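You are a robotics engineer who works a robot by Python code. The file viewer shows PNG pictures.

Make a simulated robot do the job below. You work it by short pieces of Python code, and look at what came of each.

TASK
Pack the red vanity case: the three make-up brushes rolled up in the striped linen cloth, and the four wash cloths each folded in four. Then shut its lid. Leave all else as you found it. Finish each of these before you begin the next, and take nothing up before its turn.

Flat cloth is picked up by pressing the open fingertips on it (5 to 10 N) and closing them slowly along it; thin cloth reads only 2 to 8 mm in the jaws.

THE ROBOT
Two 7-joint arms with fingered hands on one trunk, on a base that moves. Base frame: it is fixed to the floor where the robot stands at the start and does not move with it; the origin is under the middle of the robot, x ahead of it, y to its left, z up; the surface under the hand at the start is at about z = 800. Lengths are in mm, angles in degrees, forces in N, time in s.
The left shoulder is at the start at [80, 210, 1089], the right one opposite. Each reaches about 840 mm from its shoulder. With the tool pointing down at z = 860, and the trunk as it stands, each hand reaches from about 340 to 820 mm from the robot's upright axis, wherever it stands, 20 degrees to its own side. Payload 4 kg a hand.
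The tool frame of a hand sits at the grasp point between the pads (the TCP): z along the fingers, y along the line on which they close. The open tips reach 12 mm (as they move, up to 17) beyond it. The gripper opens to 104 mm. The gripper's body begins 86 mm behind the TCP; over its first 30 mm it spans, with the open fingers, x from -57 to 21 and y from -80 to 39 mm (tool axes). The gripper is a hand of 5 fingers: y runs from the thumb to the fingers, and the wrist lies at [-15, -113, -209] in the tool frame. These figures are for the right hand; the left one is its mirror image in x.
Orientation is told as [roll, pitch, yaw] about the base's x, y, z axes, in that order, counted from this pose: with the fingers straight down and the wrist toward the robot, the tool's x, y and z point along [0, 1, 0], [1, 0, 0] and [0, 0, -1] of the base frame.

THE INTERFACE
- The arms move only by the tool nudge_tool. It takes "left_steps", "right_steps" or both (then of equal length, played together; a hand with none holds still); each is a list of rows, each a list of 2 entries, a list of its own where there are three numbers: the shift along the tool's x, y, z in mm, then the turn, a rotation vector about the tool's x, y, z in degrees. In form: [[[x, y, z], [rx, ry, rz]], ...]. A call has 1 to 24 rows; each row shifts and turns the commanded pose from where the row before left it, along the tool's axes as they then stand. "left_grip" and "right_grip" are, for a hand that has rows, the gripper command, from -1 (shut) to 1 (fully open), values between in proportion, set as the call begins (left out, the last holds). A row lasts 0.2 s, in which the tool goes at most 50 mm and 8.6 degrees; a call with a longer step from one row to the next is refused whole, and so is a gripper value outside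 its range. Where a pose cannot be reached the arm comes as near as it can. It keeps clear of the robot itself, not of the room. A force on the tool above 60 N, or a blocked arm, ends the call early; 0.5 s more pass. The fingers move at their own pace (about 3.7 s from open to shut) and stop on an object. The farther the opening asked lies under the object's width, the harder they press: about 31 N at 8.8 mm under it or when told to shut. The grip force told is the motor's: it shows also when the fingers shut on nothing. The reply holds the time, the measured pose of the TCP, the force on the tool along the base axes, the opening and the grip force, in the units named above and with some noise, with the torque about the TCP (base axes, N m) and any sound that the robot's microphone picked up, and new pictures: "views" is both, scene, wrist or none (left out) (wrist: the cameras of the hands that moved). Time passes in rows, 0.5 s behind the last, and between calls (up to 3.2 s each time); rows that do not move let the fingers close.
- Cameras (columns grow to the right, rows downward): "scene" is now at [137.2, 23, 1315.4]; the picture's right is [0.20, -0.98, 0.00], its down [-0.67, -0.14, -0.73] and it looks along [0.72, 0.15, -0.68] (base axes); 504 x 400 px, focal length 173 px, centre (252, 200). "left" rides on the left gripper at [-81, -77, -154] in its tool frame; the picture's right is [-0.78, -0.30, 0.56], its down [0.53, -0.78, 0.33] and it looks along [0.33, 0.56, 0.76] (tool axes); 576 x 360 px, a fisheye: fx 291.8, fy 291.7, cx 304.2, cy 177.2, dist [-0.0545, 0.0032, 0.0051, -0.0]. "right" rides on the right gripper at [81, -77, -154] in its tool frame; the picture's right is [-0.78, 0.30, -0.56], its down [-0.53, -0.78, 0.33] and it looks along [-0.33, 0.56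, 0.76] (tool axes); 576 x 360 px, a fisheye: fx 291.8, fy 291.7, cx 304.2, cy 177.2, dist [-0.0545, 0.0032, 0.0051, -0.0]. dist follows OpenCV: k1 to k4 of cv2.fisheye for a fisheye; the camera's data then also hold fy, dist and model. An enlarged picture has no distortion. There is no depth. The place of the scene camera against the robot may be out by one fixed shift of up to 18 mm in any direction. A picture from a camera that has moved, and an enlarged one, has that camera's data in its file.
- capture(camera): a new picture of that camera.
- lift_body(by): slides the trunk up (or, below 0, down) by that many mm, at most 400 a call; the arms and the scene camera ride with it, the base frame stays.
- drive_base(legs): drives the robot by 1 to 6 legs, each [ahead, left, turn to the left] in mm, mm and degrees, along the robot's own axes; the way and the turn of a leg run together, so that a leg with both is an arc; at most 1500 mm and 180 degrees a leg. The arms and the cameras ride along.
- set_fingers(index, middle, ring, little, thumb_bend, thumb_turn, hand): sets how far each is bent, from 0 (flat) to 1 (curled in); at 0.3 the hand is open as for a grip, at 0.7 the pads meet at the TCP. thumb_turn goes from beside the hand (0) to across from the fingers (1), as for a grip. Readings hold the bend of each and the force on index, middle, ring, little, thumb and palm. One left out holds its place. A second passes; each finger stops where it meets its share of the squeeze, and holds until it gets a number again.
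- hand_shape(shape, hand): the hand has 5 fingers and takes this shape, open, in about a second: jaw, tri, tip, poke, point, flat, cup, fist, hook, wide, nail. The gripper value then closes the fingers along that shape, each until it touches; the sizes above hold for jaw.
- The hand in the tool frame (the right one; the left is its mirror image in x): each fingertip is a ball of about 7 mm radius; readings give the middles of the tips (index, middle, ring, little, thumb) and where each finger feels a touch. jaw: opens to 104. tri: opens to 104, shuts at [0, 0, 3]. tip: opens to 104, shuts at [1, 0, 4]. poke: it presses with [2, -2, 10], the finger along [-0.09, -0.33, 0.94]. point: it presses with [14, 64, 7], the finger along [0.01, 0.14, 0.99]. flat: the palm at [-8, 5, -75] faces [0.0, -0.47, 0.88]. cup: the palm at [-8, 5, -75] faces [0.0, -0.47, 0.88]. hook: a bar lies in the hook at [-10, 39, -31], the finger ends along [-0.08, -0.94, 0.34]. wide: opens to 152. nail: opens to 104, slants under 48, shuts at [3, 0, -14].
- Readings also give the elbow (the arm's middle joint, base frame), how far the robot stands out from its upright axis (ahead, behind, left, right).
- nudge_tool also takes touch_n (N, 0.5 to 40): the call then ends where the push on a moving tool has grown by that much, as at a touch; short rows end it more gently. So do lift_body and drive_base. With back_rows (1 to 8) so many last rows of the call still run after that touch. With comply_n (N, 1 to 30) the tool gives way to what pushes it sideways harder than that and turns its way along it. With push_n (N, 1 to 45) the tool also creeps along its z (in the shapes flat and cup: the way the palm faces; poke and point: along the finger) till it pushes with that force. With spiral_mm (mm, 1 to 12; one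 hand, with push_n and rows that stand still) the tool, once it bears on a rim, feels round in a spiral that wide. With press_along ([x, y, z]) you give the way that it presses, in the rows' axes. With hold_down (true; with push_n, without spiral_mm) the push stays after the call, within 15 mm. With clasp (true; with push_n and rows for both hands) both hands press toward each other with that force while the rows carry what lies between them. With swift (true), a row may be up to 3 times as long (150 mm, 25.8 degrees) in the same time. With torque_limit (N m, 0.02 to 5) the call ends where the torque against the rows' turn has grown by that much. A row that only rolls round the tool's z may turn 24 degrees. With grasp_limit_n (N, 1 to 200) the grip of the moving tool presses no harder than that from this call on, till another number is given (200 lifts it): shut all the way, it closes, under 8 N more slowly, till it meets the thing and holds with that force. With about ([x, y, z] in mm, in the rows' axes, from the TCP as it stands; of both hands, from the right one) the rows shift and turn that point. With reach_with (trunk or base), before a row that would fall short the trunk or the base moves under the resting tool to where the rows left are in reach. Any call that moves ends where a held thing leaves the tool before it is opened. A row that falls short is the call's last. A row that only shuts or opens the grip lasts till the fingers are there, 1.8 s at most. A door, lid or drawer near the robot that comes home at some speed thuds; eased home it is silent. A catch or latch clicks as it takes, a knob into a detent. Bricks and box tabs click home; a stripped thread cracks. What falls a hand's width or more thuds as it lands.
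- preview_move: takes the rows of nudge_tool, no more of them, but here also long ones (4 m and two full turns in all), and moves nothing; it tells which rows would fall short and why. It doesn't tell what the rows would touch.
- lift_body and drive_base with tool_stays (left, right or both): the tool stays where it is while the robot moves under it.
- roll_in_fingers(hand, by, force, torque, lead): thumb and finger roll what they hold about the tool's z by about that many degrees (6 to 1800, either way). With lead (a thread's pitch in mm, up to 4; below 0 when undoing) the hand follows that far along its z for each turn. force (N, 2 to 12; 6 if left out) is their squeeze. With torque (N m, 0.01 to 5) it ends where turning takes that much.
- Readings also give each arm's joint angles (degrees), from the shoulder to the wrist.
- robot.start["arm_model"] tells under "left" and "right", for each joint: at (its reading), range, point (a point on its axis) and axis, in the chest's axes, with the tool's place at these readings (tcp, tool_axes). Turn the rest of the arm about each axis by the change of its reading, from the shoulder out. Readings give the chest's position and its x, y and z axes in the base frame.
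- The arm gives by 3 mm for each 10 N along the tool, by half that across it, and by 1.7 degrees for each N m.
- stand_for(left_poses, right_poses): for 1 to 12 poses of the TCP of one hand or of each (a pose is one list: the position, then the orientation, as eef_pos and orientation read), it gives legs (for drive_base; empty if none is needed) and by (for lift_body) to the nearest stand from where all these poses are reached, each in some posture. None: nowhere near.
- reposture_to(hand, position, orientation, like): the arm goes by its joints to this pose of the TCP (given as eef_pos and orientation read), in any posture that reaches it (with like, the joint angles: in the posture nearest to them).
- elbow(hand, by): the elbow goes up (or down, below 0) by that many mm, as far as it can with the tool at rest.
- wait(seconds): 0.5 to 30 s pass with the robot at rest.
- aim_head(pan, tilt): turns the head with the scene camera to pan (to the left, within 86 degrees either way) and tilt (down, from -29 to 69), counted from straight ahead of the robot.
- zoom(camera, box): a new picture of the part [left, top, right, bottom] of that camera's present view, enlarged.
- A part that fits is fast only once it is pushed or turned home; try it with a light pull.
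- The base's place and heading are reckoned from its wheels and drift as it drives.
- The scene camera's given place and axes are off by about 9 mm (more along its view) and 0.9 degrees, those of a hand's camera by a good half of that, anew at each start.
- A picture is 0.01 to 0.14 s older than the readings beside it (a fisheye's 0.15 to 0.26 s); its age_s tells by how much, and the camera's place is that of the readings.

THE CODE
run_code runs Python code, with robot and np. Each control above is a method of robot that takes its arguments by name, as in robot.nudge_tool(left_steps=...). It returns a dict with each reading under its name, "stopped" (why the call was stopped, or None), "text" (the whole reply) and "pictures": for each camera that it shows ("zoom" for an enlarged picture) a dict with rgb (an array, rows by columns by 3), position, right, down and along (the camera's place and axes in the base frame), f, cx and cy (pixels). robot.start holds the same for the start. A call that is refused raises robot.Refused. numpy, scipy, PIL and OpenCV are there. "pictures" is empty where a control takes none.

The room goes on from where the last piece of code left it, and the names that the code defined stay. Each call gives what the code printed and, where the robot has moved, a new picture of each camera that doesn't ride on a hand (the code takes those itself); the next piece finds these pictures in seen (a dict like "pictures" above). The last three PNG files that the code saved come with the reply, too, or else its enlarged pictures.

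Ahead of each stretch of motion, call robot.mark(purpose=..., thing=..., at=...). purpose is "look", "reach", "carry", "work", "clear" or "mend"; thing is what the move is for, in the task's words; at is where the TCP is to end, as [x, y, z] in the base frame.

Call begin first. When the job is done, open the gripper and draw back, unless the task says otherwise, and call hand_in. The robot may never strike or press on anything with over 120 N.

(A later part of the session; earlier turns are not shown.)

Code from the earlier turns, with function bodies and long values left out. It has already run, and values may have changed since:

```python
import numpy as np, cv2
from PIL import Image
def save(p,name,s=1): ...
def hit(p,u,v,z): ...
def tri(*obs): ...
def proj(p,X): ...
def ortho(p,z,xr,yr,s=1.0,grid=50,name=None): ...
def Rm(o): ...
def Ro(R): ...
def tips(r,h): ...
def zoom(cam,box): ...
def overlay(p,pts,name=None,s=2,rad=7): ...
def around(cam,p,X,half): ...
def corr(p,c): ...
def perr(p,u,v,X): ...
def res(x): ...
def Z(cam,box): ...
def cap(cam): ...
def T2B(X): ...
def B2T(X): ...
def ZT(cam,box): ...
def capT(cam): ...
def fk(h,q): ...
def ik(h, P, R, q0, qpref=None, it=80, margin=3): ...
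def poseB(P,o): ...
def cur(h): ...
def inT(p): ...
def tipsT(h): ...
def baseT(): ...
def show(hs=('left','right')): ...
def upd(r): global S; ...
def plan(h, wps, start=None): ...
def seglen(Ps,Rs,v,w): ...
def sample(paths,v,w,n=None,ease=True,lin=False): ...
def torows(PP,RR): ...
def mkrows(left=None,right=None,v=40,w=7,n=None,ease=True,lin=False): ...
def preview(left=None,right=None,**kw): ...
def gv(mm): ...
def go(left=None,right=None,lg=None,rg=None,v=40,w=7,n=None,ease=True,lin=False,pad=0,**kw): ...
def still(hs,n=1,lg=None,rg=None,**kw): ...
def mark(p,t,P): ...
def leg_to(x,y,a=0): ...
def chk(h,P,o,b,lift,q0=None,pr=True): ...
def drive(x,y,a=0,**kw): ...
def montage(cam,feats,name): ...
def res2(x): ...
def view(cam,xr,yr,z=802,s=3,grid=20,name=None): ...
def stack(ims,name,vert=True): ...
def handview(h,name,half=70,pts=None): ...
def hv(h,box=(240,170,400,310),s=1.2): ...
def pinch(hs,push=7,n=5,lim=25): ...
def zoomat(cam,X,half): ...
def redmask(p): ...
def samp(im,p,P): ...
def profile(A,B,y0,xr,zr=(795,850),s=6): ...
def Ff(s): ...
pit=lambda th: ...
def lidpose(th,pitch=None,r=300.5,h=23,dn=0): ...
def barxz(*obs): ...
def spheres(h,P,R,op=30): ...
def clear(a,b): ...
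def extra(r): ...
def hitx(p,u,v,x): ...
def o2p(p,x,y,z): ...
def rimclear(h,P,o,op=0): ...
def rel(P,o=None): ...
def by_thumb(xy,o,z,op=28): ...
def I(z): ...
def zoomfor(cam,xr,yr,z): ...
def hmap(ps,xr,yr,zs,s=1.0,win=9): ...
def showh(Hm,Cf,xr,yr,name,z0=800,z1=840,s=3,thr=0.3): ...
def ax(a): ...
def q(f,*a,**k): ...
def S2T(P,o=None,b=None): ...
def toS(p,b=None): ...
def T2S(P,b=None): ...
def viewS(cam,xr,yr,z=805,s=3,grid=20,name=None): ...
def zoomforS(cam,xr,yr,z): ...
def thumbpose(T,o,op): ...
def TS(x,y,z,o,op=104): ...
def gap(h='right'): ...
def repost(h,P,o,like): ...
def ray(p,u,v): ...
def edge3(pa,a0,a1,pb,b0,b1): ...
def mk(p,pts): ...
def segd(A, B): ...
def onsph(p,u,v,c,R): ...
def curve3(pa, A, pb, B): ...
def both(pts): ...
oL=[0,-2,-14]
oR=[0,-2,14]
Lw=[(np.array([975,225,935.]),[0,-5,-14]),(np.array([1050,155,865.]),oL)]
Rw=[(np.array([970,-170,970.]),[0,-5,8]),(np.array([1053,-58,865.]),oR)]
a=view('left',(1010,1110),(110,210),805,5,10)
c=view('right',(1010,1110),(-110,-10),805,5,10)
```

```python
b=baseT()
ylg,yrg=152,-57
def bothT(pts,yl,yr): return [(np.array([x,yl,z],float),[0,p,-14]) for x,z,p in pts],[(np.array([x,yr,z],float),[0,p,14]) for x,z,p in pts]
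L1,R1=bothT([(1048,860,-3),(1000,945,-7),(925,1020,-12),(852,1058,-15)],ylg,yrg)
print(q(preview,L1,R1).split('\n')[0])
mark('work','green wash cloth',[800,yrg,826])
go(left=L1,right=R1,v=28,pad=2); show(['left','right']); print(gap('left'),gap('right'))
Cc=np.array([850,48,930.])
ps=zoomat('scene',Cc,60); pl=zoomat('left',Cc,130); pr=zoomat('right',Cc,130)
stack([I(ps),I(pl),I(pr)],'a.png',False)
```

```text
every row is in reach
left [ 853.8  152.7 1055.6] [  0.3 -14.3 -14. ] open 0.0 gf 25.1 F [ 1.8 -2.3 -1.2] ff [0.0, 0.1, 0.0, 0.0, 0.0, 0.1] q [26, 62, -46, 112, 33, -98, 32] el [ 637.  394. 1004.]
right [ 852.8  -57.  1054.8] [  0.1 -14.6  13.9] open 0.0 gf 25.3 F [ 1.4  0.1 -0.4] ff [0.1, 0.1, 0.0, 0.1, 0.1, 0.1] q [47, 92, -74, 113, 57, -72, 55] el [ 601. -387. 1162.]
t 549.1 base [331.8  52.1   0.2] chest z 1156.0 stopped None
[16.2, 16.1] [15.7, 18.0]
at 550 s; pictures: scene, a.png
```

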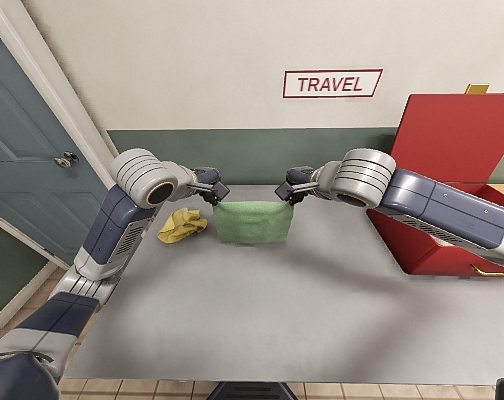

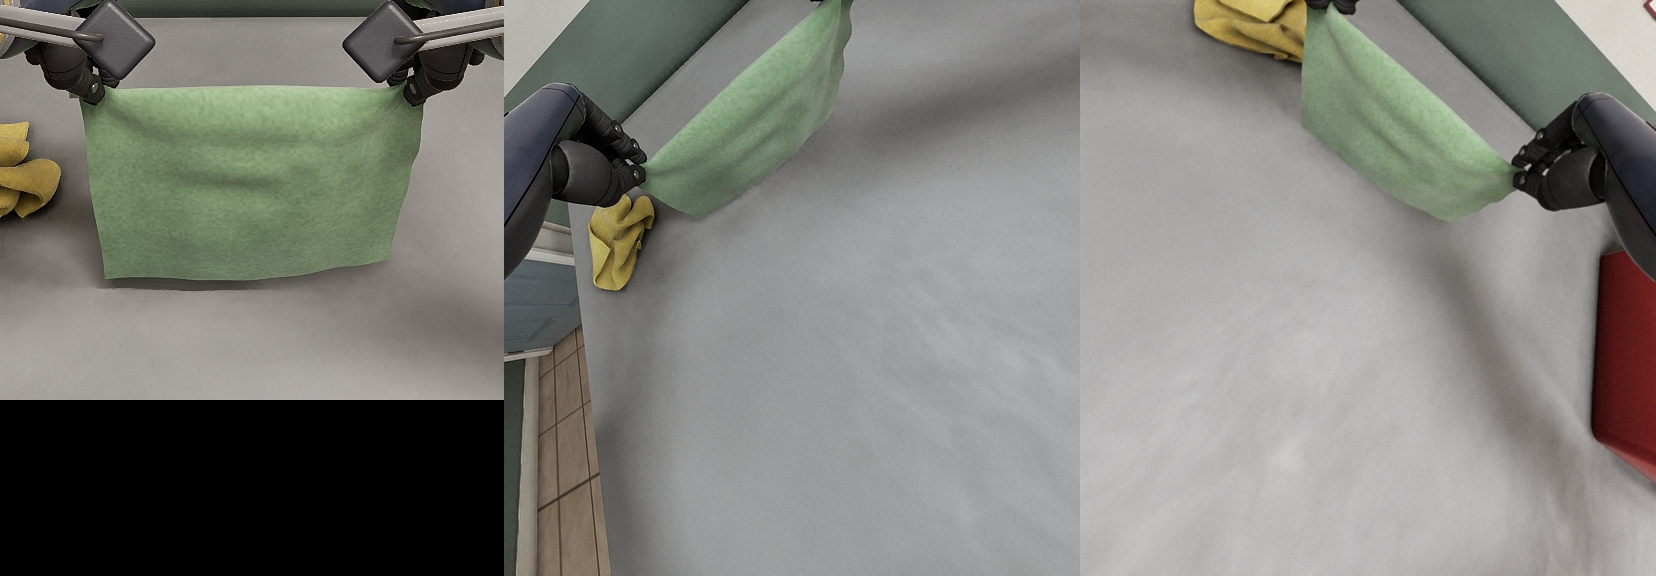

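```python
print(tri((ps,106,279),(pl,194,218),(pr,223,124)))
print(tri((ps,389,261),(pl,330,110),(pr,373,222)))
for uv in [(250,281)]: 
    o,d=ray(ps,*uv); print([(o+d*(x-o[0])/d[0]).round().tolist() for x in (845,855,865)])
```

```text
(array([866.6, 184.7, 818.5]), [10.7, 19.0, 10.1])
(array([875.8, -74.3, 824.4]), [6.5, 7.2, 1.3])
[[845.0, 53.0, 829.0], [855.0, 53.0, 814.0], [865.0, 54.0, 799.0]]
at 550 s; pictures: none, as the robot has not moved
```

```python
L1,R1=bothT([(845,1034,-15),(821,1018,-15),(788,996,-15),(750,955,-15),(724,918,-15)],ylg,yrg)
print(q(preview,L1,R1).split('\n')[0])
go(left=L1,right=R1,v=18,pad=1); show(['left','right']); print(gap('left'),gap('right'))
Cc=np.array([800,48,830.])
ps=zoomat('scene',Cc,55)
stack([I(ps),I(capT('left')),I(capT('right'))],'a.png',False)
view('scene',(700,900),(-110,210),805,3,20,'b.png')
```

```text
every row is in reach
left [724.1 152.3 917.9] [  0.  -15.1 -14.3] open 0.0 gf 25.1 F [ 1.5 -2.2  1.3] ff [0.0, 0.0, 0.1, 0.0, 0.0, 0.0] q [66, 20, -94, 138, 2, -86, 25] el [436. 371. 876.]
right [724.8 -57.9 918.1] [ -0.  -15.   13.9] open 0.0 gf 24.7 F [ 1.9  0.5 -0.7] ff [0.0, 0.0, 0.1, 0.1, 0.1, 0.1] q [59, 73, -107, 138, 16, -74, 74] el [ 544. -410. 1072.]
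t 555.6 base [331.8  52.1   0.2] chest z 1156.3 stopped None
[16.2, 16.1] [15.7, 18.0]
at 556 s; pictures: scene, a.png, b.png
```

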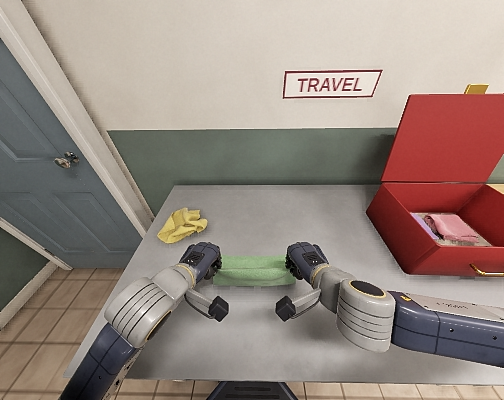

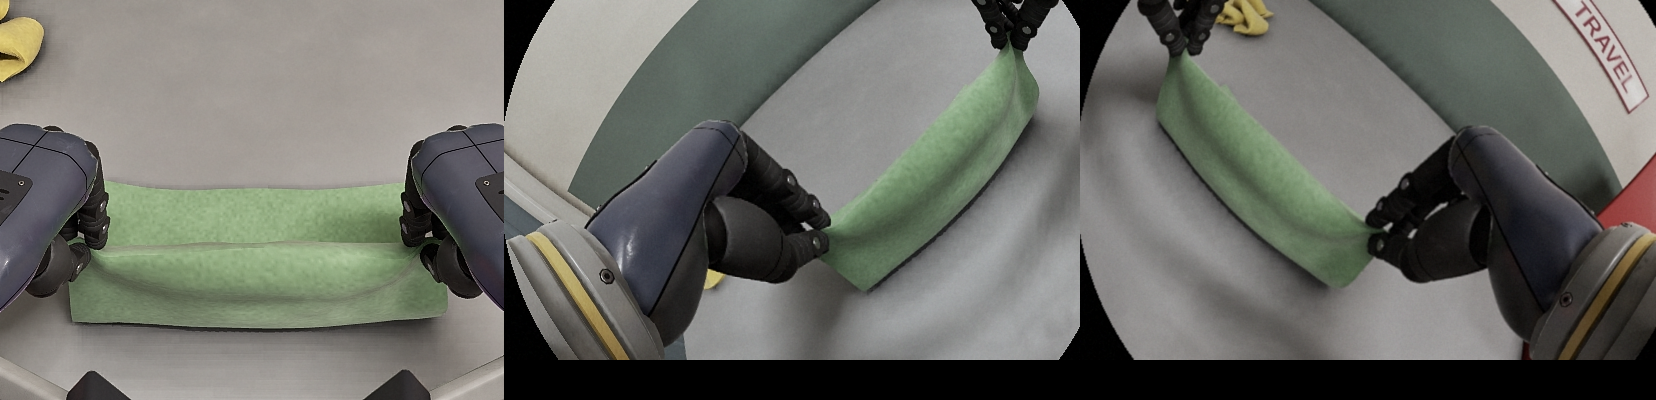

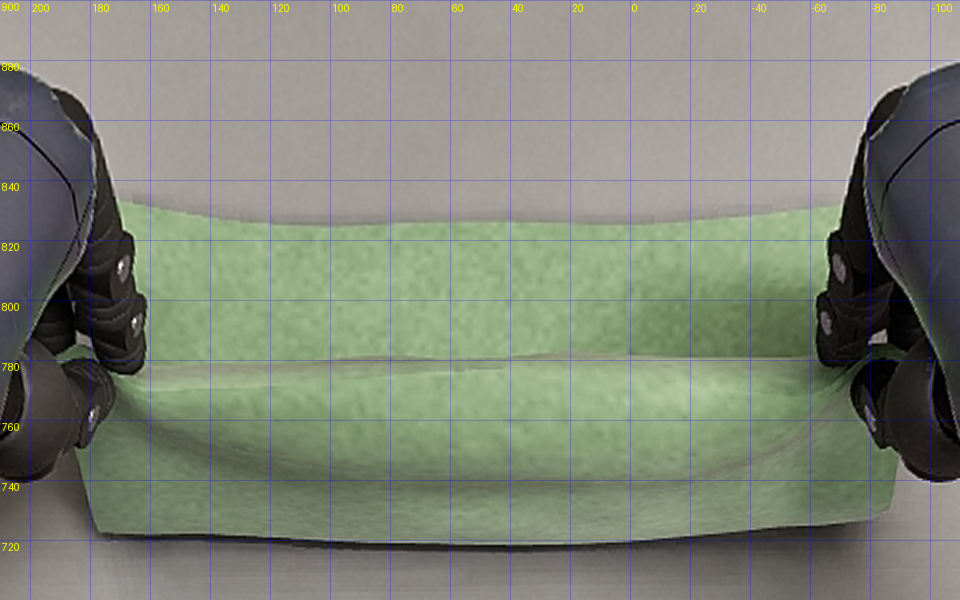

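```python
L2,R2=bothT([(752,898,-11),(779,862,-5),(794,826,-2)],153,-55)
go(left=L2,right=R2,v=18); show(['left','right'])
Cc=np.array([790,48,815.])
stack([I(zoomat('scene',Cc,50)),I(zoomat('left',cur('right')[0],50)),I(zoomat('right',cur('left')[0],50))],'a.png',False)
```

```text
left [793.7 152.4 826.1] [ -0.1  -2.3 -13.9] open 0.0 gf 25.1 F [ 1.  -2.5  2.4] ff [0.0, 0.0, 0.1, 0.0, 0.0, 0.0] q [48, 26, -76, 112, 12, -80, 24] el [484. 375. 886.]
right [793.8 -54.1 827.4] [ 0.2 -2.1 14.3] open 0.0 gf 24.9 F [2.2 0.5 3.8] ff [0.0, 0.0, 0.1, 0.1, 0.1, 0.0] q [49, 71, -107, 112, 31, -62, 65] el [ 585. -381. 1065.]
t 557.7 base [331.8  52.1   0.2] chest z 1156.5 stopped None
at 558 s; pictures: scene, a.png
```

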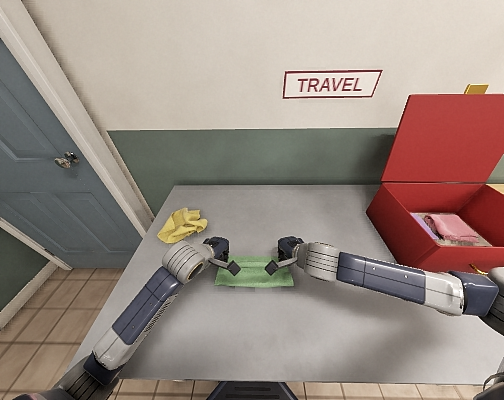

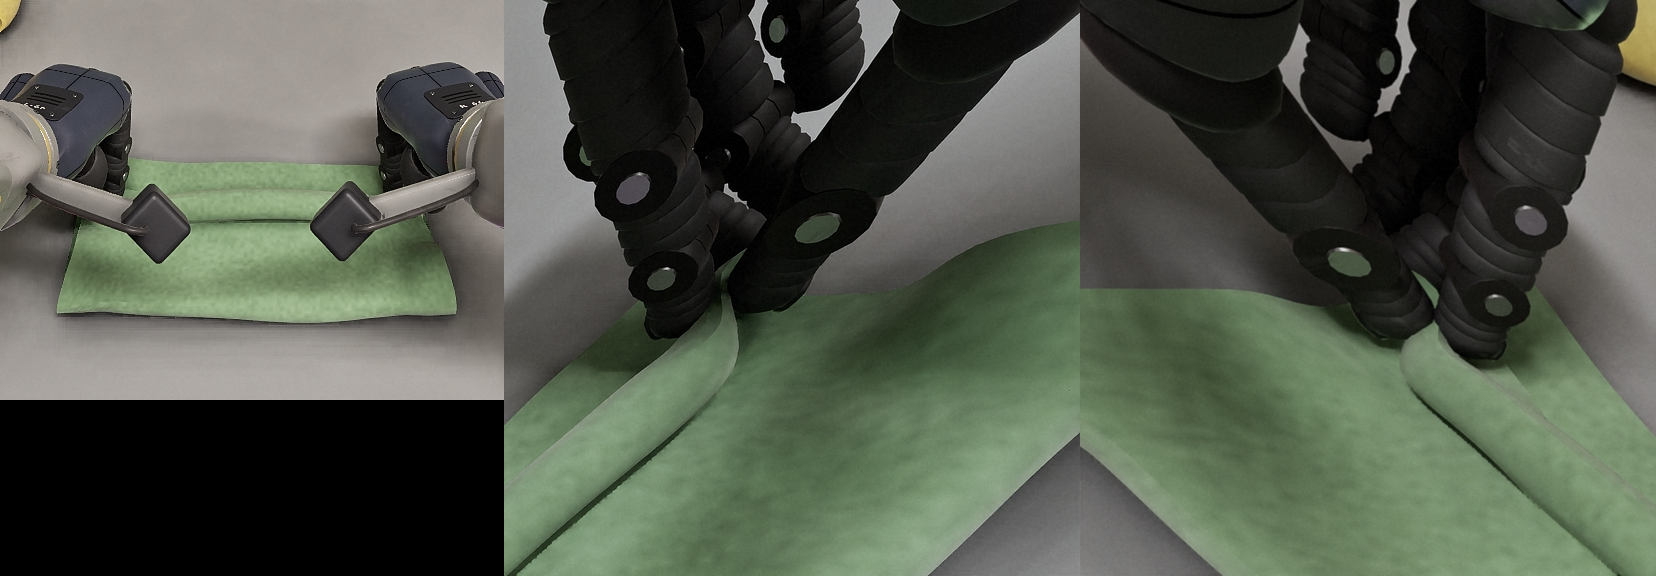

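```python
mark('clear','green wash cloth',[810,-55,930])
L3,R3=bothT([(804,825,-2)],152,-53)
go(left=L3,right=R3,lg=32,rg=32,n=6,ease=False,pad=1); show(['left','right'])
Lw=[(np.array([806,153,860.]),[0,-2,-14]),(np.array([840,230,935.]),[0,-5,-14]),(np.array([870,290,985.]),[0,-8,-14])]
Rw=[(np.array([806,-54,860.]),[0,-2,14]),(np.array([815,-55,910.]),[0,-2,40]),(np.array([820,-40,950.]),[0,-1.5,75])]
go(left=Lw,right=Rw,rg=46,v=30,w=7); show(['left','right'])
view('scene',(670,890),(-120,220),812,3.5,20,'a.png')
```

```text
left [804.4 152.2 824.9] [ -0.1  -1.7 -13.9] open 32.2 gf 0.0 F [-0.3 -1.2 -0.7] ff [0.0, 0.0, 0.1, 0.1, 0.1, 0.0] q [45, 29, -74, 109, 14, -79, 25] el [497. 379. 891.]
right [804.4 -53.7 823.2] [-0.2 -1.8 13.8] open 34.7 gf 0.0 F [-1.7 -1.  -0.1] ff [0.1, 0.0, 0.0, 0.1, 0.0, 0.1] q [48, 71, -106, 110, 31, -62, 65] el [ 590. -376. 1063.]
t 559.2 base [331.8  52.1   0.2] chest z 1156.4 stopped None
left [869.6 290.1 985.5] [ -0.1  -8.  -14.1] open 32.2 gf 0.0 F [-0.1 -2.  -0.7] ff [0.1, 0.0, 0.1, 0.0, 0.1, 0.0] q [49, 54, -48, 105, 45, -88, 10] el [551. 453. 968.]
right [819.8 -38.9 950.2] [-0.3 -1.4 75.1] open 46.0 gf 0.0 F [ 1.7 -1.9 -0.2] ff [0.0, 0.1, 0.0, 0.1, 0.0, 0.0] q [46, 86, -86, 92, 107, -61, -35] el [ 605. -383. 1135.]
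t 562.0 base [331.8  52.1   0.2] chest z 1156.7 stopped None
at 562 s; pictures: scene, a.png
```

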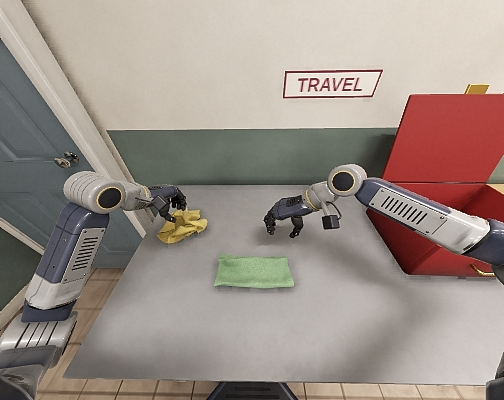

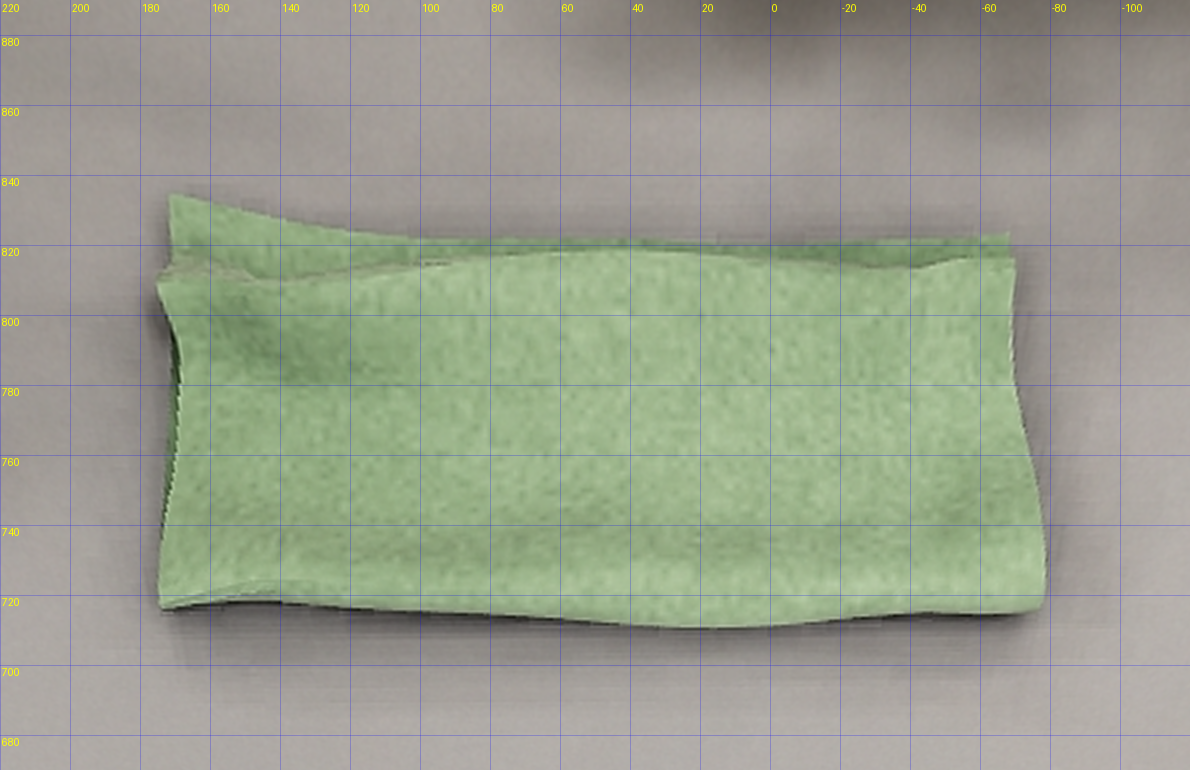

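```python
Cc=np.array([800,150,815.])
a1=zoomat('scene',Cc,18); a2=zoomat('left',Cc,45); a3=zoomat('right',Cc,50)
stack([I(a1),I(a2),I(a3)],'a.png',False)
Cc=np.array([790,40,815.])
stack([I(zoomat('left',Cc,80)),I(zoomat('right',Cc,110))],'b.png',False)
```

```text
at 562 s; pictures: a.png, b.png
```

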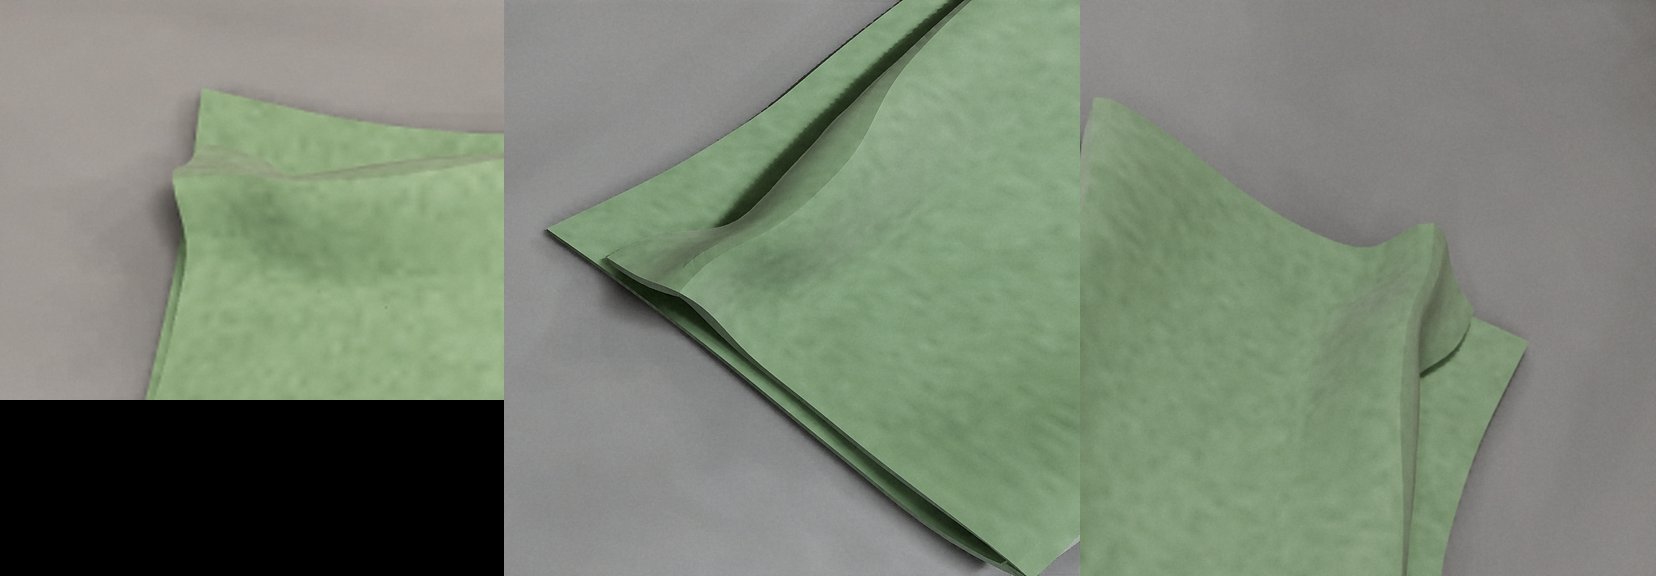

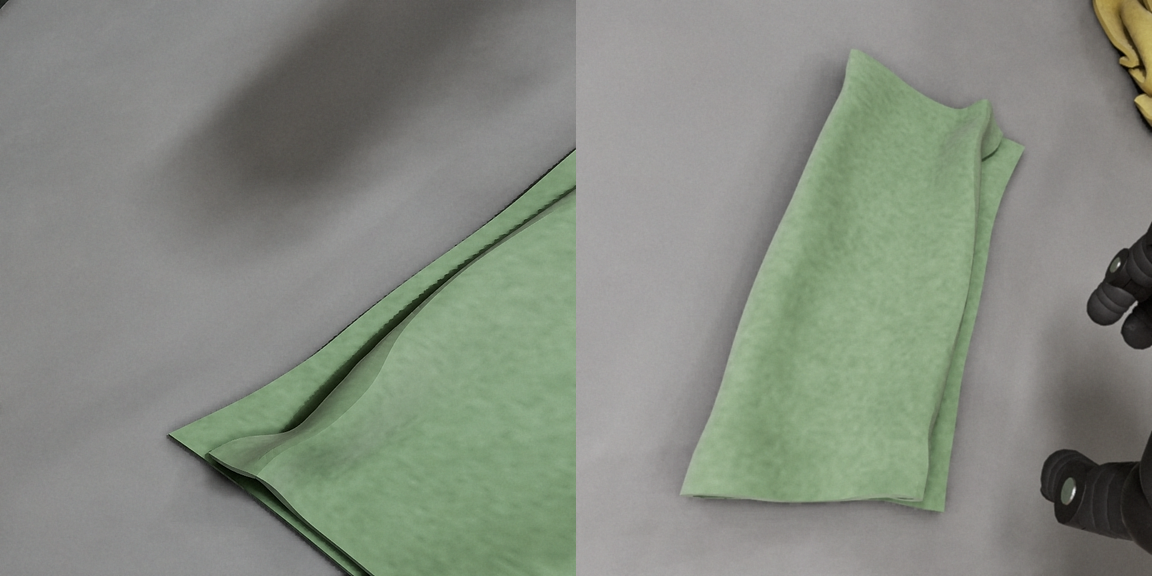

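```python
Cc=np.array([795,-68,812.])
a1=zoomat('scene',Cc,16); a3=zoomat('right',Cc,35); a2=zoomat('left',np.array([810,20,812.]),25)
stack([I(a1),I(a3),I(a2)],'a.png',False)
```

```text
at 562 s; pictures: a.png
```

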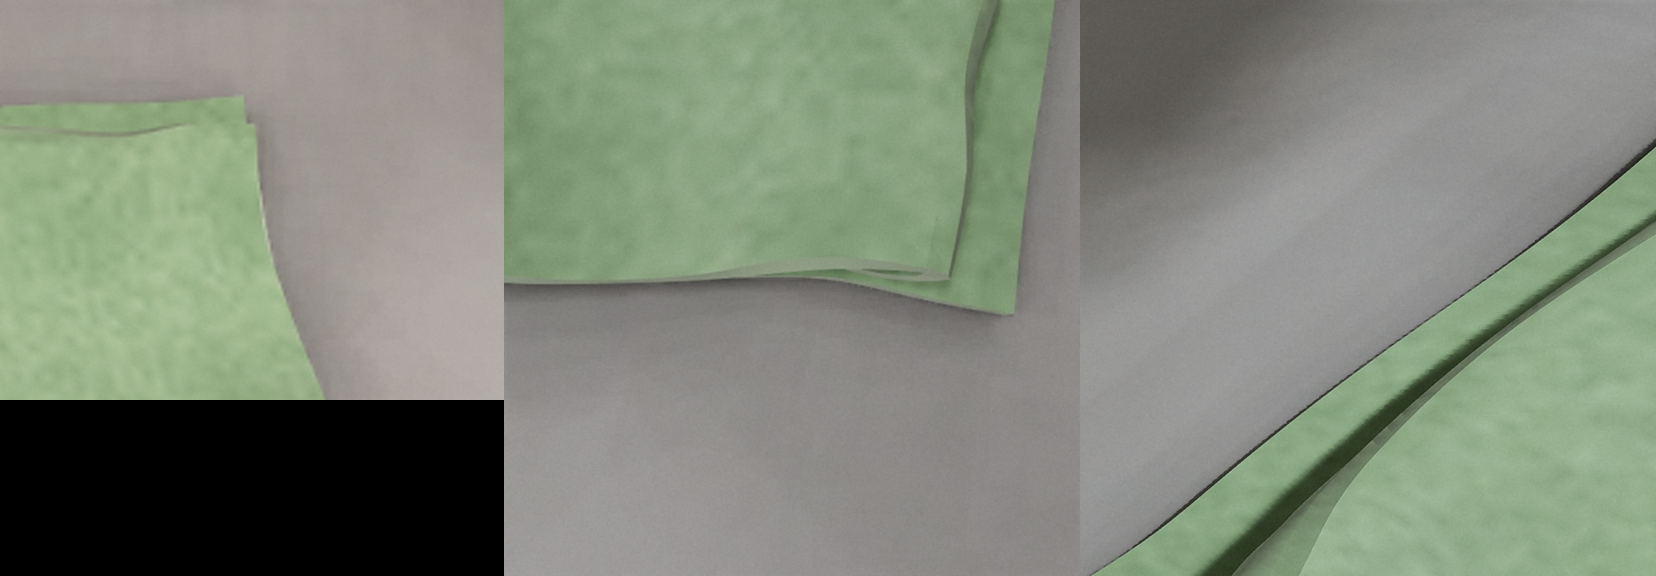

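```python
Cc=np.array([800,150,815.])
a1=zoomat('scene',Cc,18); a2=zoomat('left',Cc,45); a3=zoomat('right',Cc,50)
print('arch',tri((a1,175,180),(a2,179,293),(a3,353,224)))
print('corner',tri((a2,106,257),(a3,393,318)), 'lower',tri((a1,202,90),(a2,43,231),(a3,447,342)))
print('side edge',curve3(a3,[(330,235),(290,246),(250,236),(200,205)],a2,np.array([(179,293),(205,315),(232,345),(300,400),(400,475)],float)))
print('ridge',curve3(a2,[(205,268),(240,238),(280,210),(330,165),(365,115)],a3,np.array([(353,224),(345,270),(332,310),(326,400),(324,500),(322,575)],float)))
```

```text
arch (array([797.7, 170.2, 830.5]), [0.1, 1.0, 0.9])
corner (array([821.2, 169. , 806. ]), [1.2, 1.2]) lower (array([840.4, 173.8, 801.3]), [0.2, 1.0, 0.8])
side edge [(array([795.3, 169.2, 824.1]), [0.0, 0.0]), (array([788.3, 168.4, 814.7]), [0.0, 0.0]), (array([778.9, 169.5, 810.1]), [0.0, 0.0]), (array([764.9, 170.8, 811. ]), [0.1, 0.1])]
ridge [(array([796.8, 161.7, 837.1]), [0.0, 0.0]), (array([797.7, 148.2, 834.1]), [0.0, 0.0]), (array([797.3, 135.3, 834. ]), [0.0, 0.0]), (array([798.3, 118.2, 836.3]), [0.0, 0.0]), (array([803.2,  98.9, 831.7]), [0.0, 0.0])]
at 562 s; pictures: 1383_zoom.png, 1385_zoom.png, 1387_zoom.png
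```

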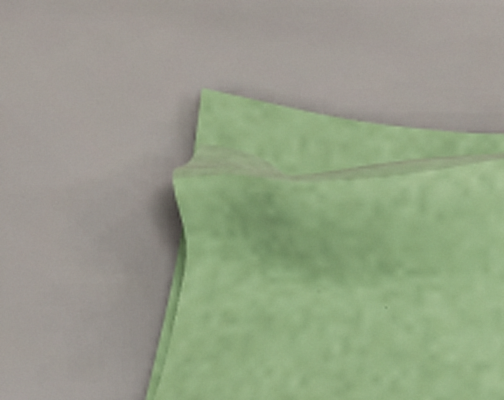

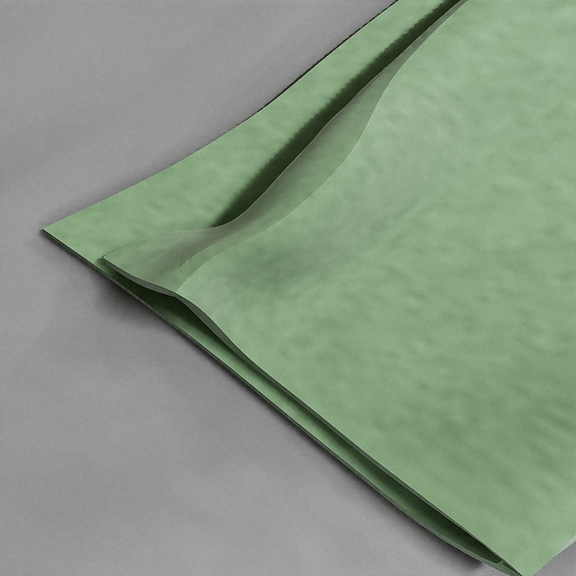

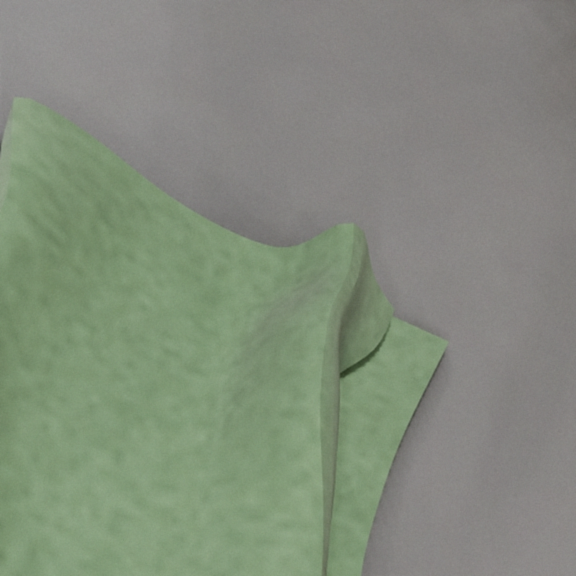

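```python
Cc=np.array([725,-70,812.]); b1=zoomat('right',Cc,30); b0=zoomat('scene',Cc,16)
Cc=np.array([725,170,812.]); b2=zoomat('left',Cc,30); b3=zoomat('scene',Cc,16)
stack([I(b0),I(b1)],'a.png',False); stack([I(b3),I(b2)],'b.png',False)
```

```text
at 562 s; pictures: a.png, b.png
```

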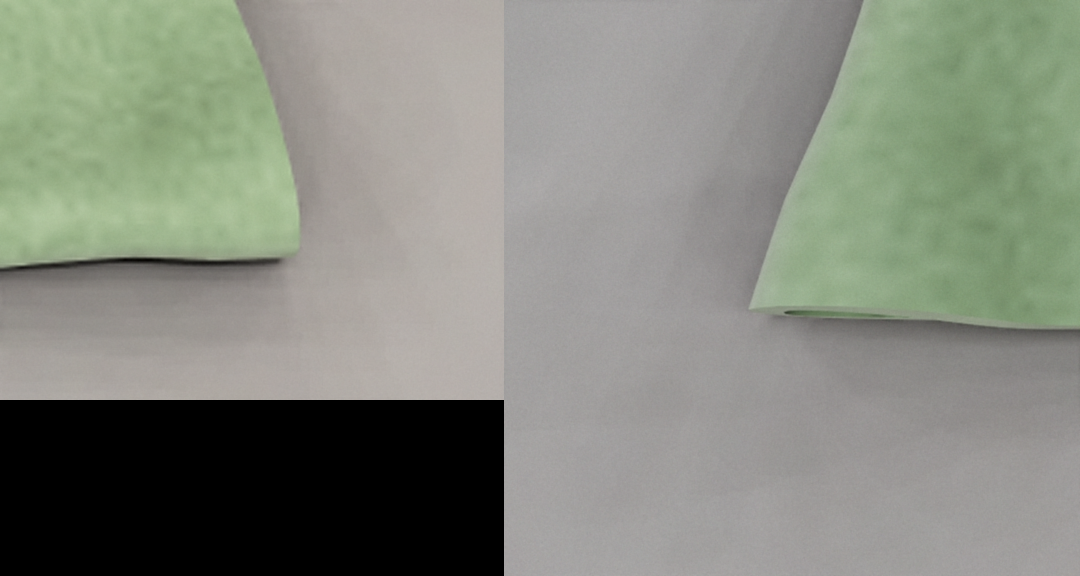

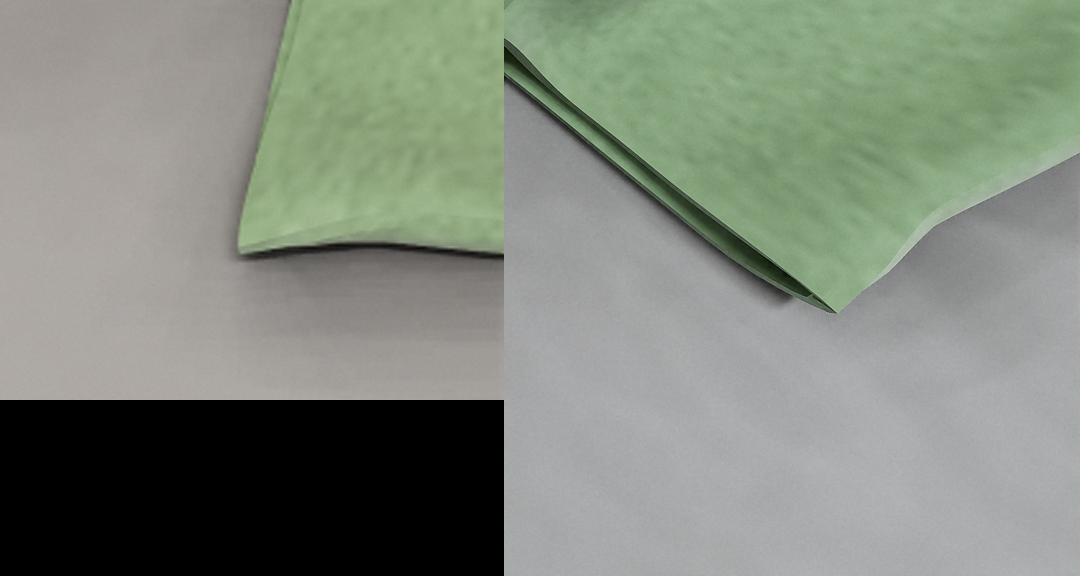

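```python
print('right end',tri((b0,298,250),(b1,246,308)),'left end',tri((b3,239,250),(b2,332,313)))
xr=(700,850); yr=(-90,190)
pp=[zoomfor(c,xr,yr,(800,840)) for c in ('scene','right','left')]
Hm,Cf=hmap(pp[:2],xr,yr,np.arange(798,842,1.0),win=11)
showh(Hm,Cf,xr,yr,'a.png',800,840,4,0.25)
for y in (150,100,50,0,-55):
    print(y,[int(Hm[xr[1]-x,yr[1]-y]) for x in range(716,830,8)])
```

```text
right end (array([716.7, -77.8, 810.3]), [0.1, 0.1]) left end (array([715.9, 174. , 813.1]), [0.3, 0.3])
150 [815, 815, 816, 813, 810, 810, 810, 809, 810, 810, 837, 837, 839, 839, 804]
100 [812, 814, 812, 810, 809, 808, 807, 808, 808, 805, 830, 828, 820, 813, 806]
50 [809, 817, 816, 812, 809, 808, 807, 807, 810, 815, 818, 830, 826, 817, 837]
0 [809, 815, 814, 810, 808, 808, 808, 808, 809, 816, 819, 827, 824, 819, 820]
-55 [812, 810, 819, 816, 813, 810, 809, 809, 809, 813, 816, 824, 821, 816, 833]
at 562 s; pictures: a.png
```

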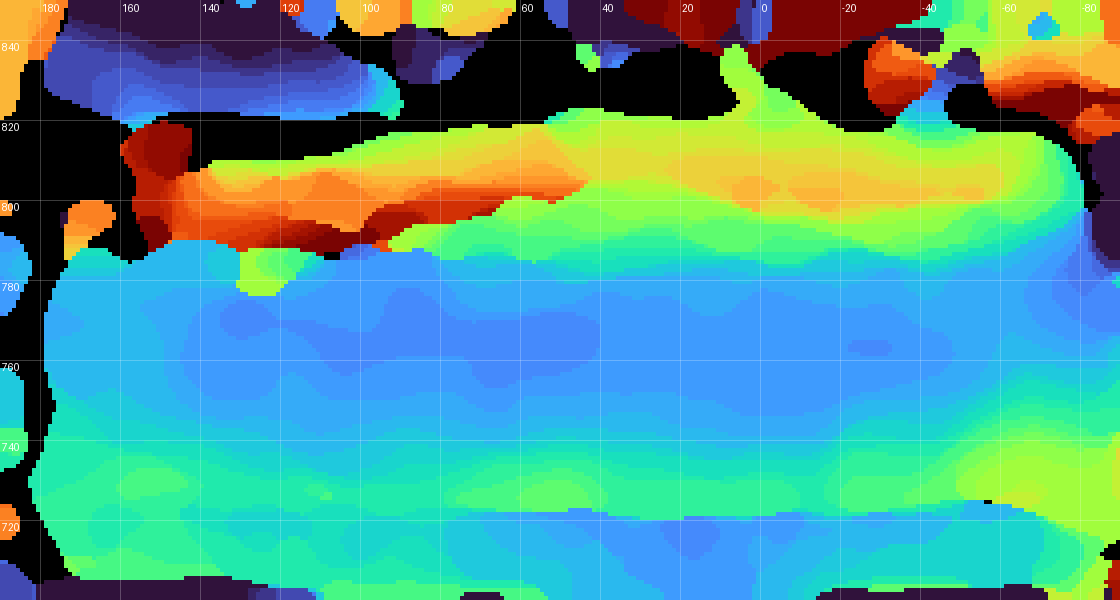

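```python
oL=[0,-3,-14]; oR=[0,-3,14]
Lw=[(np.array([825,200,920.]),[0,-5,-14]),(np.array([799,152,855.]),oL),(np.array([799,152,819.]),oL)]
Rw=[(np.array([812,-46,915.]),[0,-2,40]),(np.array([803,-50,860.]),oR),(np.array([803,-50,819.]),oR)]
print(q(preview,Lw,Rw).split('\n')[0])
mark('mend','green wash cloth',Rw[-1][0])
go(left=Lw,right=Rw,lg=34,rg=34,v=24,w=7); show(['left','right'])
still(['left','right'],n=5,lg=0,rg=0,grasp_limit_n=20); show(['left','right']); print(gap('left'),gap('right'))
stack([I(zoomat('left',cur('right')[0],50)),I(zoomat('right',cur('left')[0],50))],'a.png',False)
```

```text
every row is in reach
left [800.1 151.5 819.1] [  0.3  -3.4 -14. ] open 33.4 gf 0.0 F [ 0.8 -0.5  4.1] ff [0.0, 0.0, 0.0, 0.1, 0.0, 0.1] q [48, 26, -78, 110, 11, -77, 24] el [481. 375. 885.]
right [802.5 -50.4 819.6] [ 0.3 -2.9 13.9] open 33.6 gf 0.1 F [-0.1 -2.3  0.4] ff [0.0, 0.1, 0.0, 0.0, 0.1, 0.0] q [47, 74, -110, 110, 29, -59, 70] el [ 597. -377. 1079.]
t 564.7 base [331.8  52.1   0.2] chest z 1156.7 stopped None
left [800.  151.9 819.3] [  0.3  -3.3 -13.9] open 0.0 gf 20.3 F [ 0.8 -1.6  3.9] ff [0.0, 0.1, 0.0, 0.0, 0.0, 0.0] q [48, 26, -78, 110, 11, -77, 24] el [482. 376. 886.]
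right [802.  -50.4 820.3] [ 0.3 -2.8 13.9] open 0.0 gf 20.2 F [-1.8 -3.6  2.5] ff [0.0, 0.0, 0.0, 0.1, 0.0, 0.1] q [47, 74, -110, 110, 29, -59, 70] el [ 597. -377. 1079.]
t 567.5 base [331.8  52.1   0.2] chest z 1156.6 stopped None
[17.1, 18.2] [16.9, 18.5]
at 568 s; pictures: scene, a.png
```

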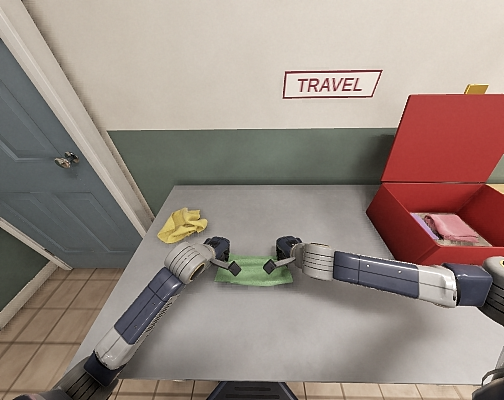

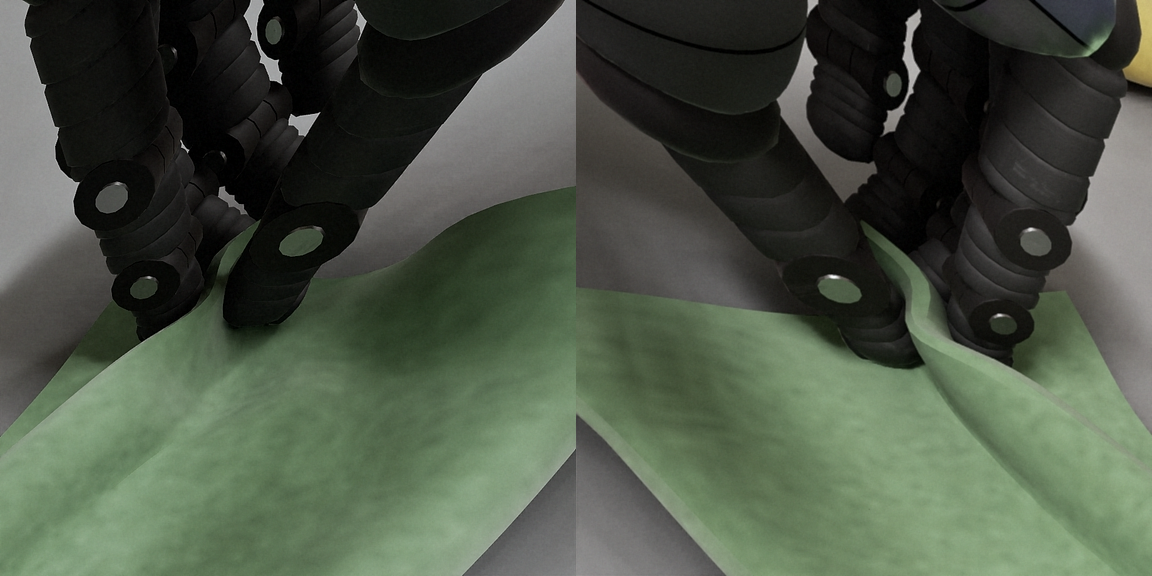

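```python
Lw=[(np.array([798,152,838.]),[0,-12,-14]),(np.array([794,152,848.]),[0,-32,-14])]
Rw=[(np.array([800,-50,838.]),[0,-12,14]),(np.array([796,-50,848.]),[0,-32,14])]
print(q(preview,Lw,Rw).split('\n')[0], clear(spheres('left',Lw[1][0],Rm(Lw[1][1]),30),spheres('right',Rw[1][0],Rm(Rw[1][1]),30))[0])
go(left=Lw,right=Rw,v=14,w=6); show(['left','right']); print(gap('left'),gap('right'))
Cc=np.array([790,48,825.])
stack([I(zoomat('scene',Cc,50)),I(zoomat('left',cur('right')[0],70)),I(zoomat('right',cur('left')[0],70))],'a.png',False)
```

```text
every row is in reach 64
left [794.  152.  847.5] [ -0.3 -31.6 -13.9] open 0.0 gf 20.1 F [ 2.2 -1.4  0. ] ff [0.0, 0.0, 0.1, 0.0, 0.0, 0.0] q [95, 28, -129, 119, -19, -41, 44] el [383. 417. 899.]
right [796.5 -49.9 846.6] [ -0.1 -32.   14.2] open 0.0 gf 20.1 F [1.2 0.8 0.8] ff [0.0, 0.1, 0.1, 0.1, 0.0, 0.1] q [67, 56, -127, 119, -28, -53, 86] el [ 499. -395. 1002.]
t 569.3 base [331.8  52.1   0.2] chest z 1157.1 stopped None
[16.7, 18.1] [16.0, 18.4]
at 569 s; pictures: scene, a.png
```

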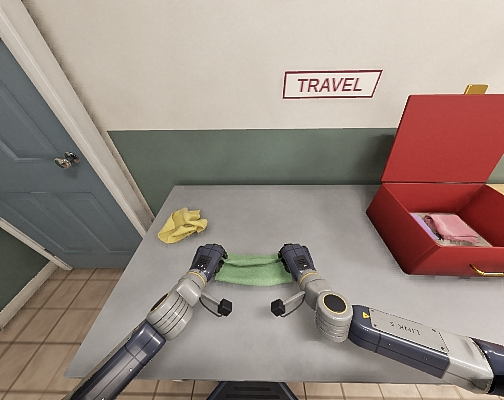

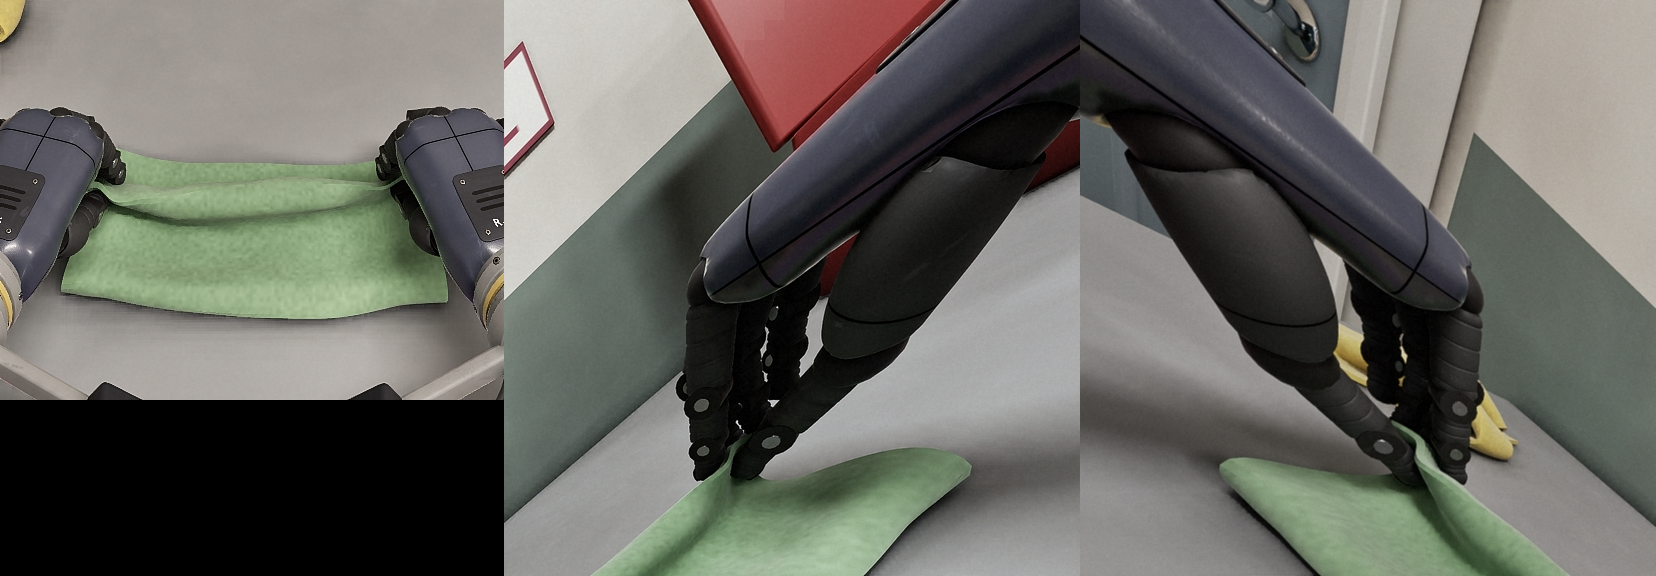

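```python
a=zoomat('scene',np.array([795,105,830.]),22); c=zoomat('scene',np.array([795,-5,830.]),22)
stack([I(a).resize((806,640),Image.LANCZOS),I(c).resize((806,640),Image.LANCZOS)],'a.png',False)
stack([I(capT('left')).resize((864,540)),I(capT('right')).resize((864,540))],'b.png',False)
```

```text
at 569 s; pictures: a.png, b.png
```

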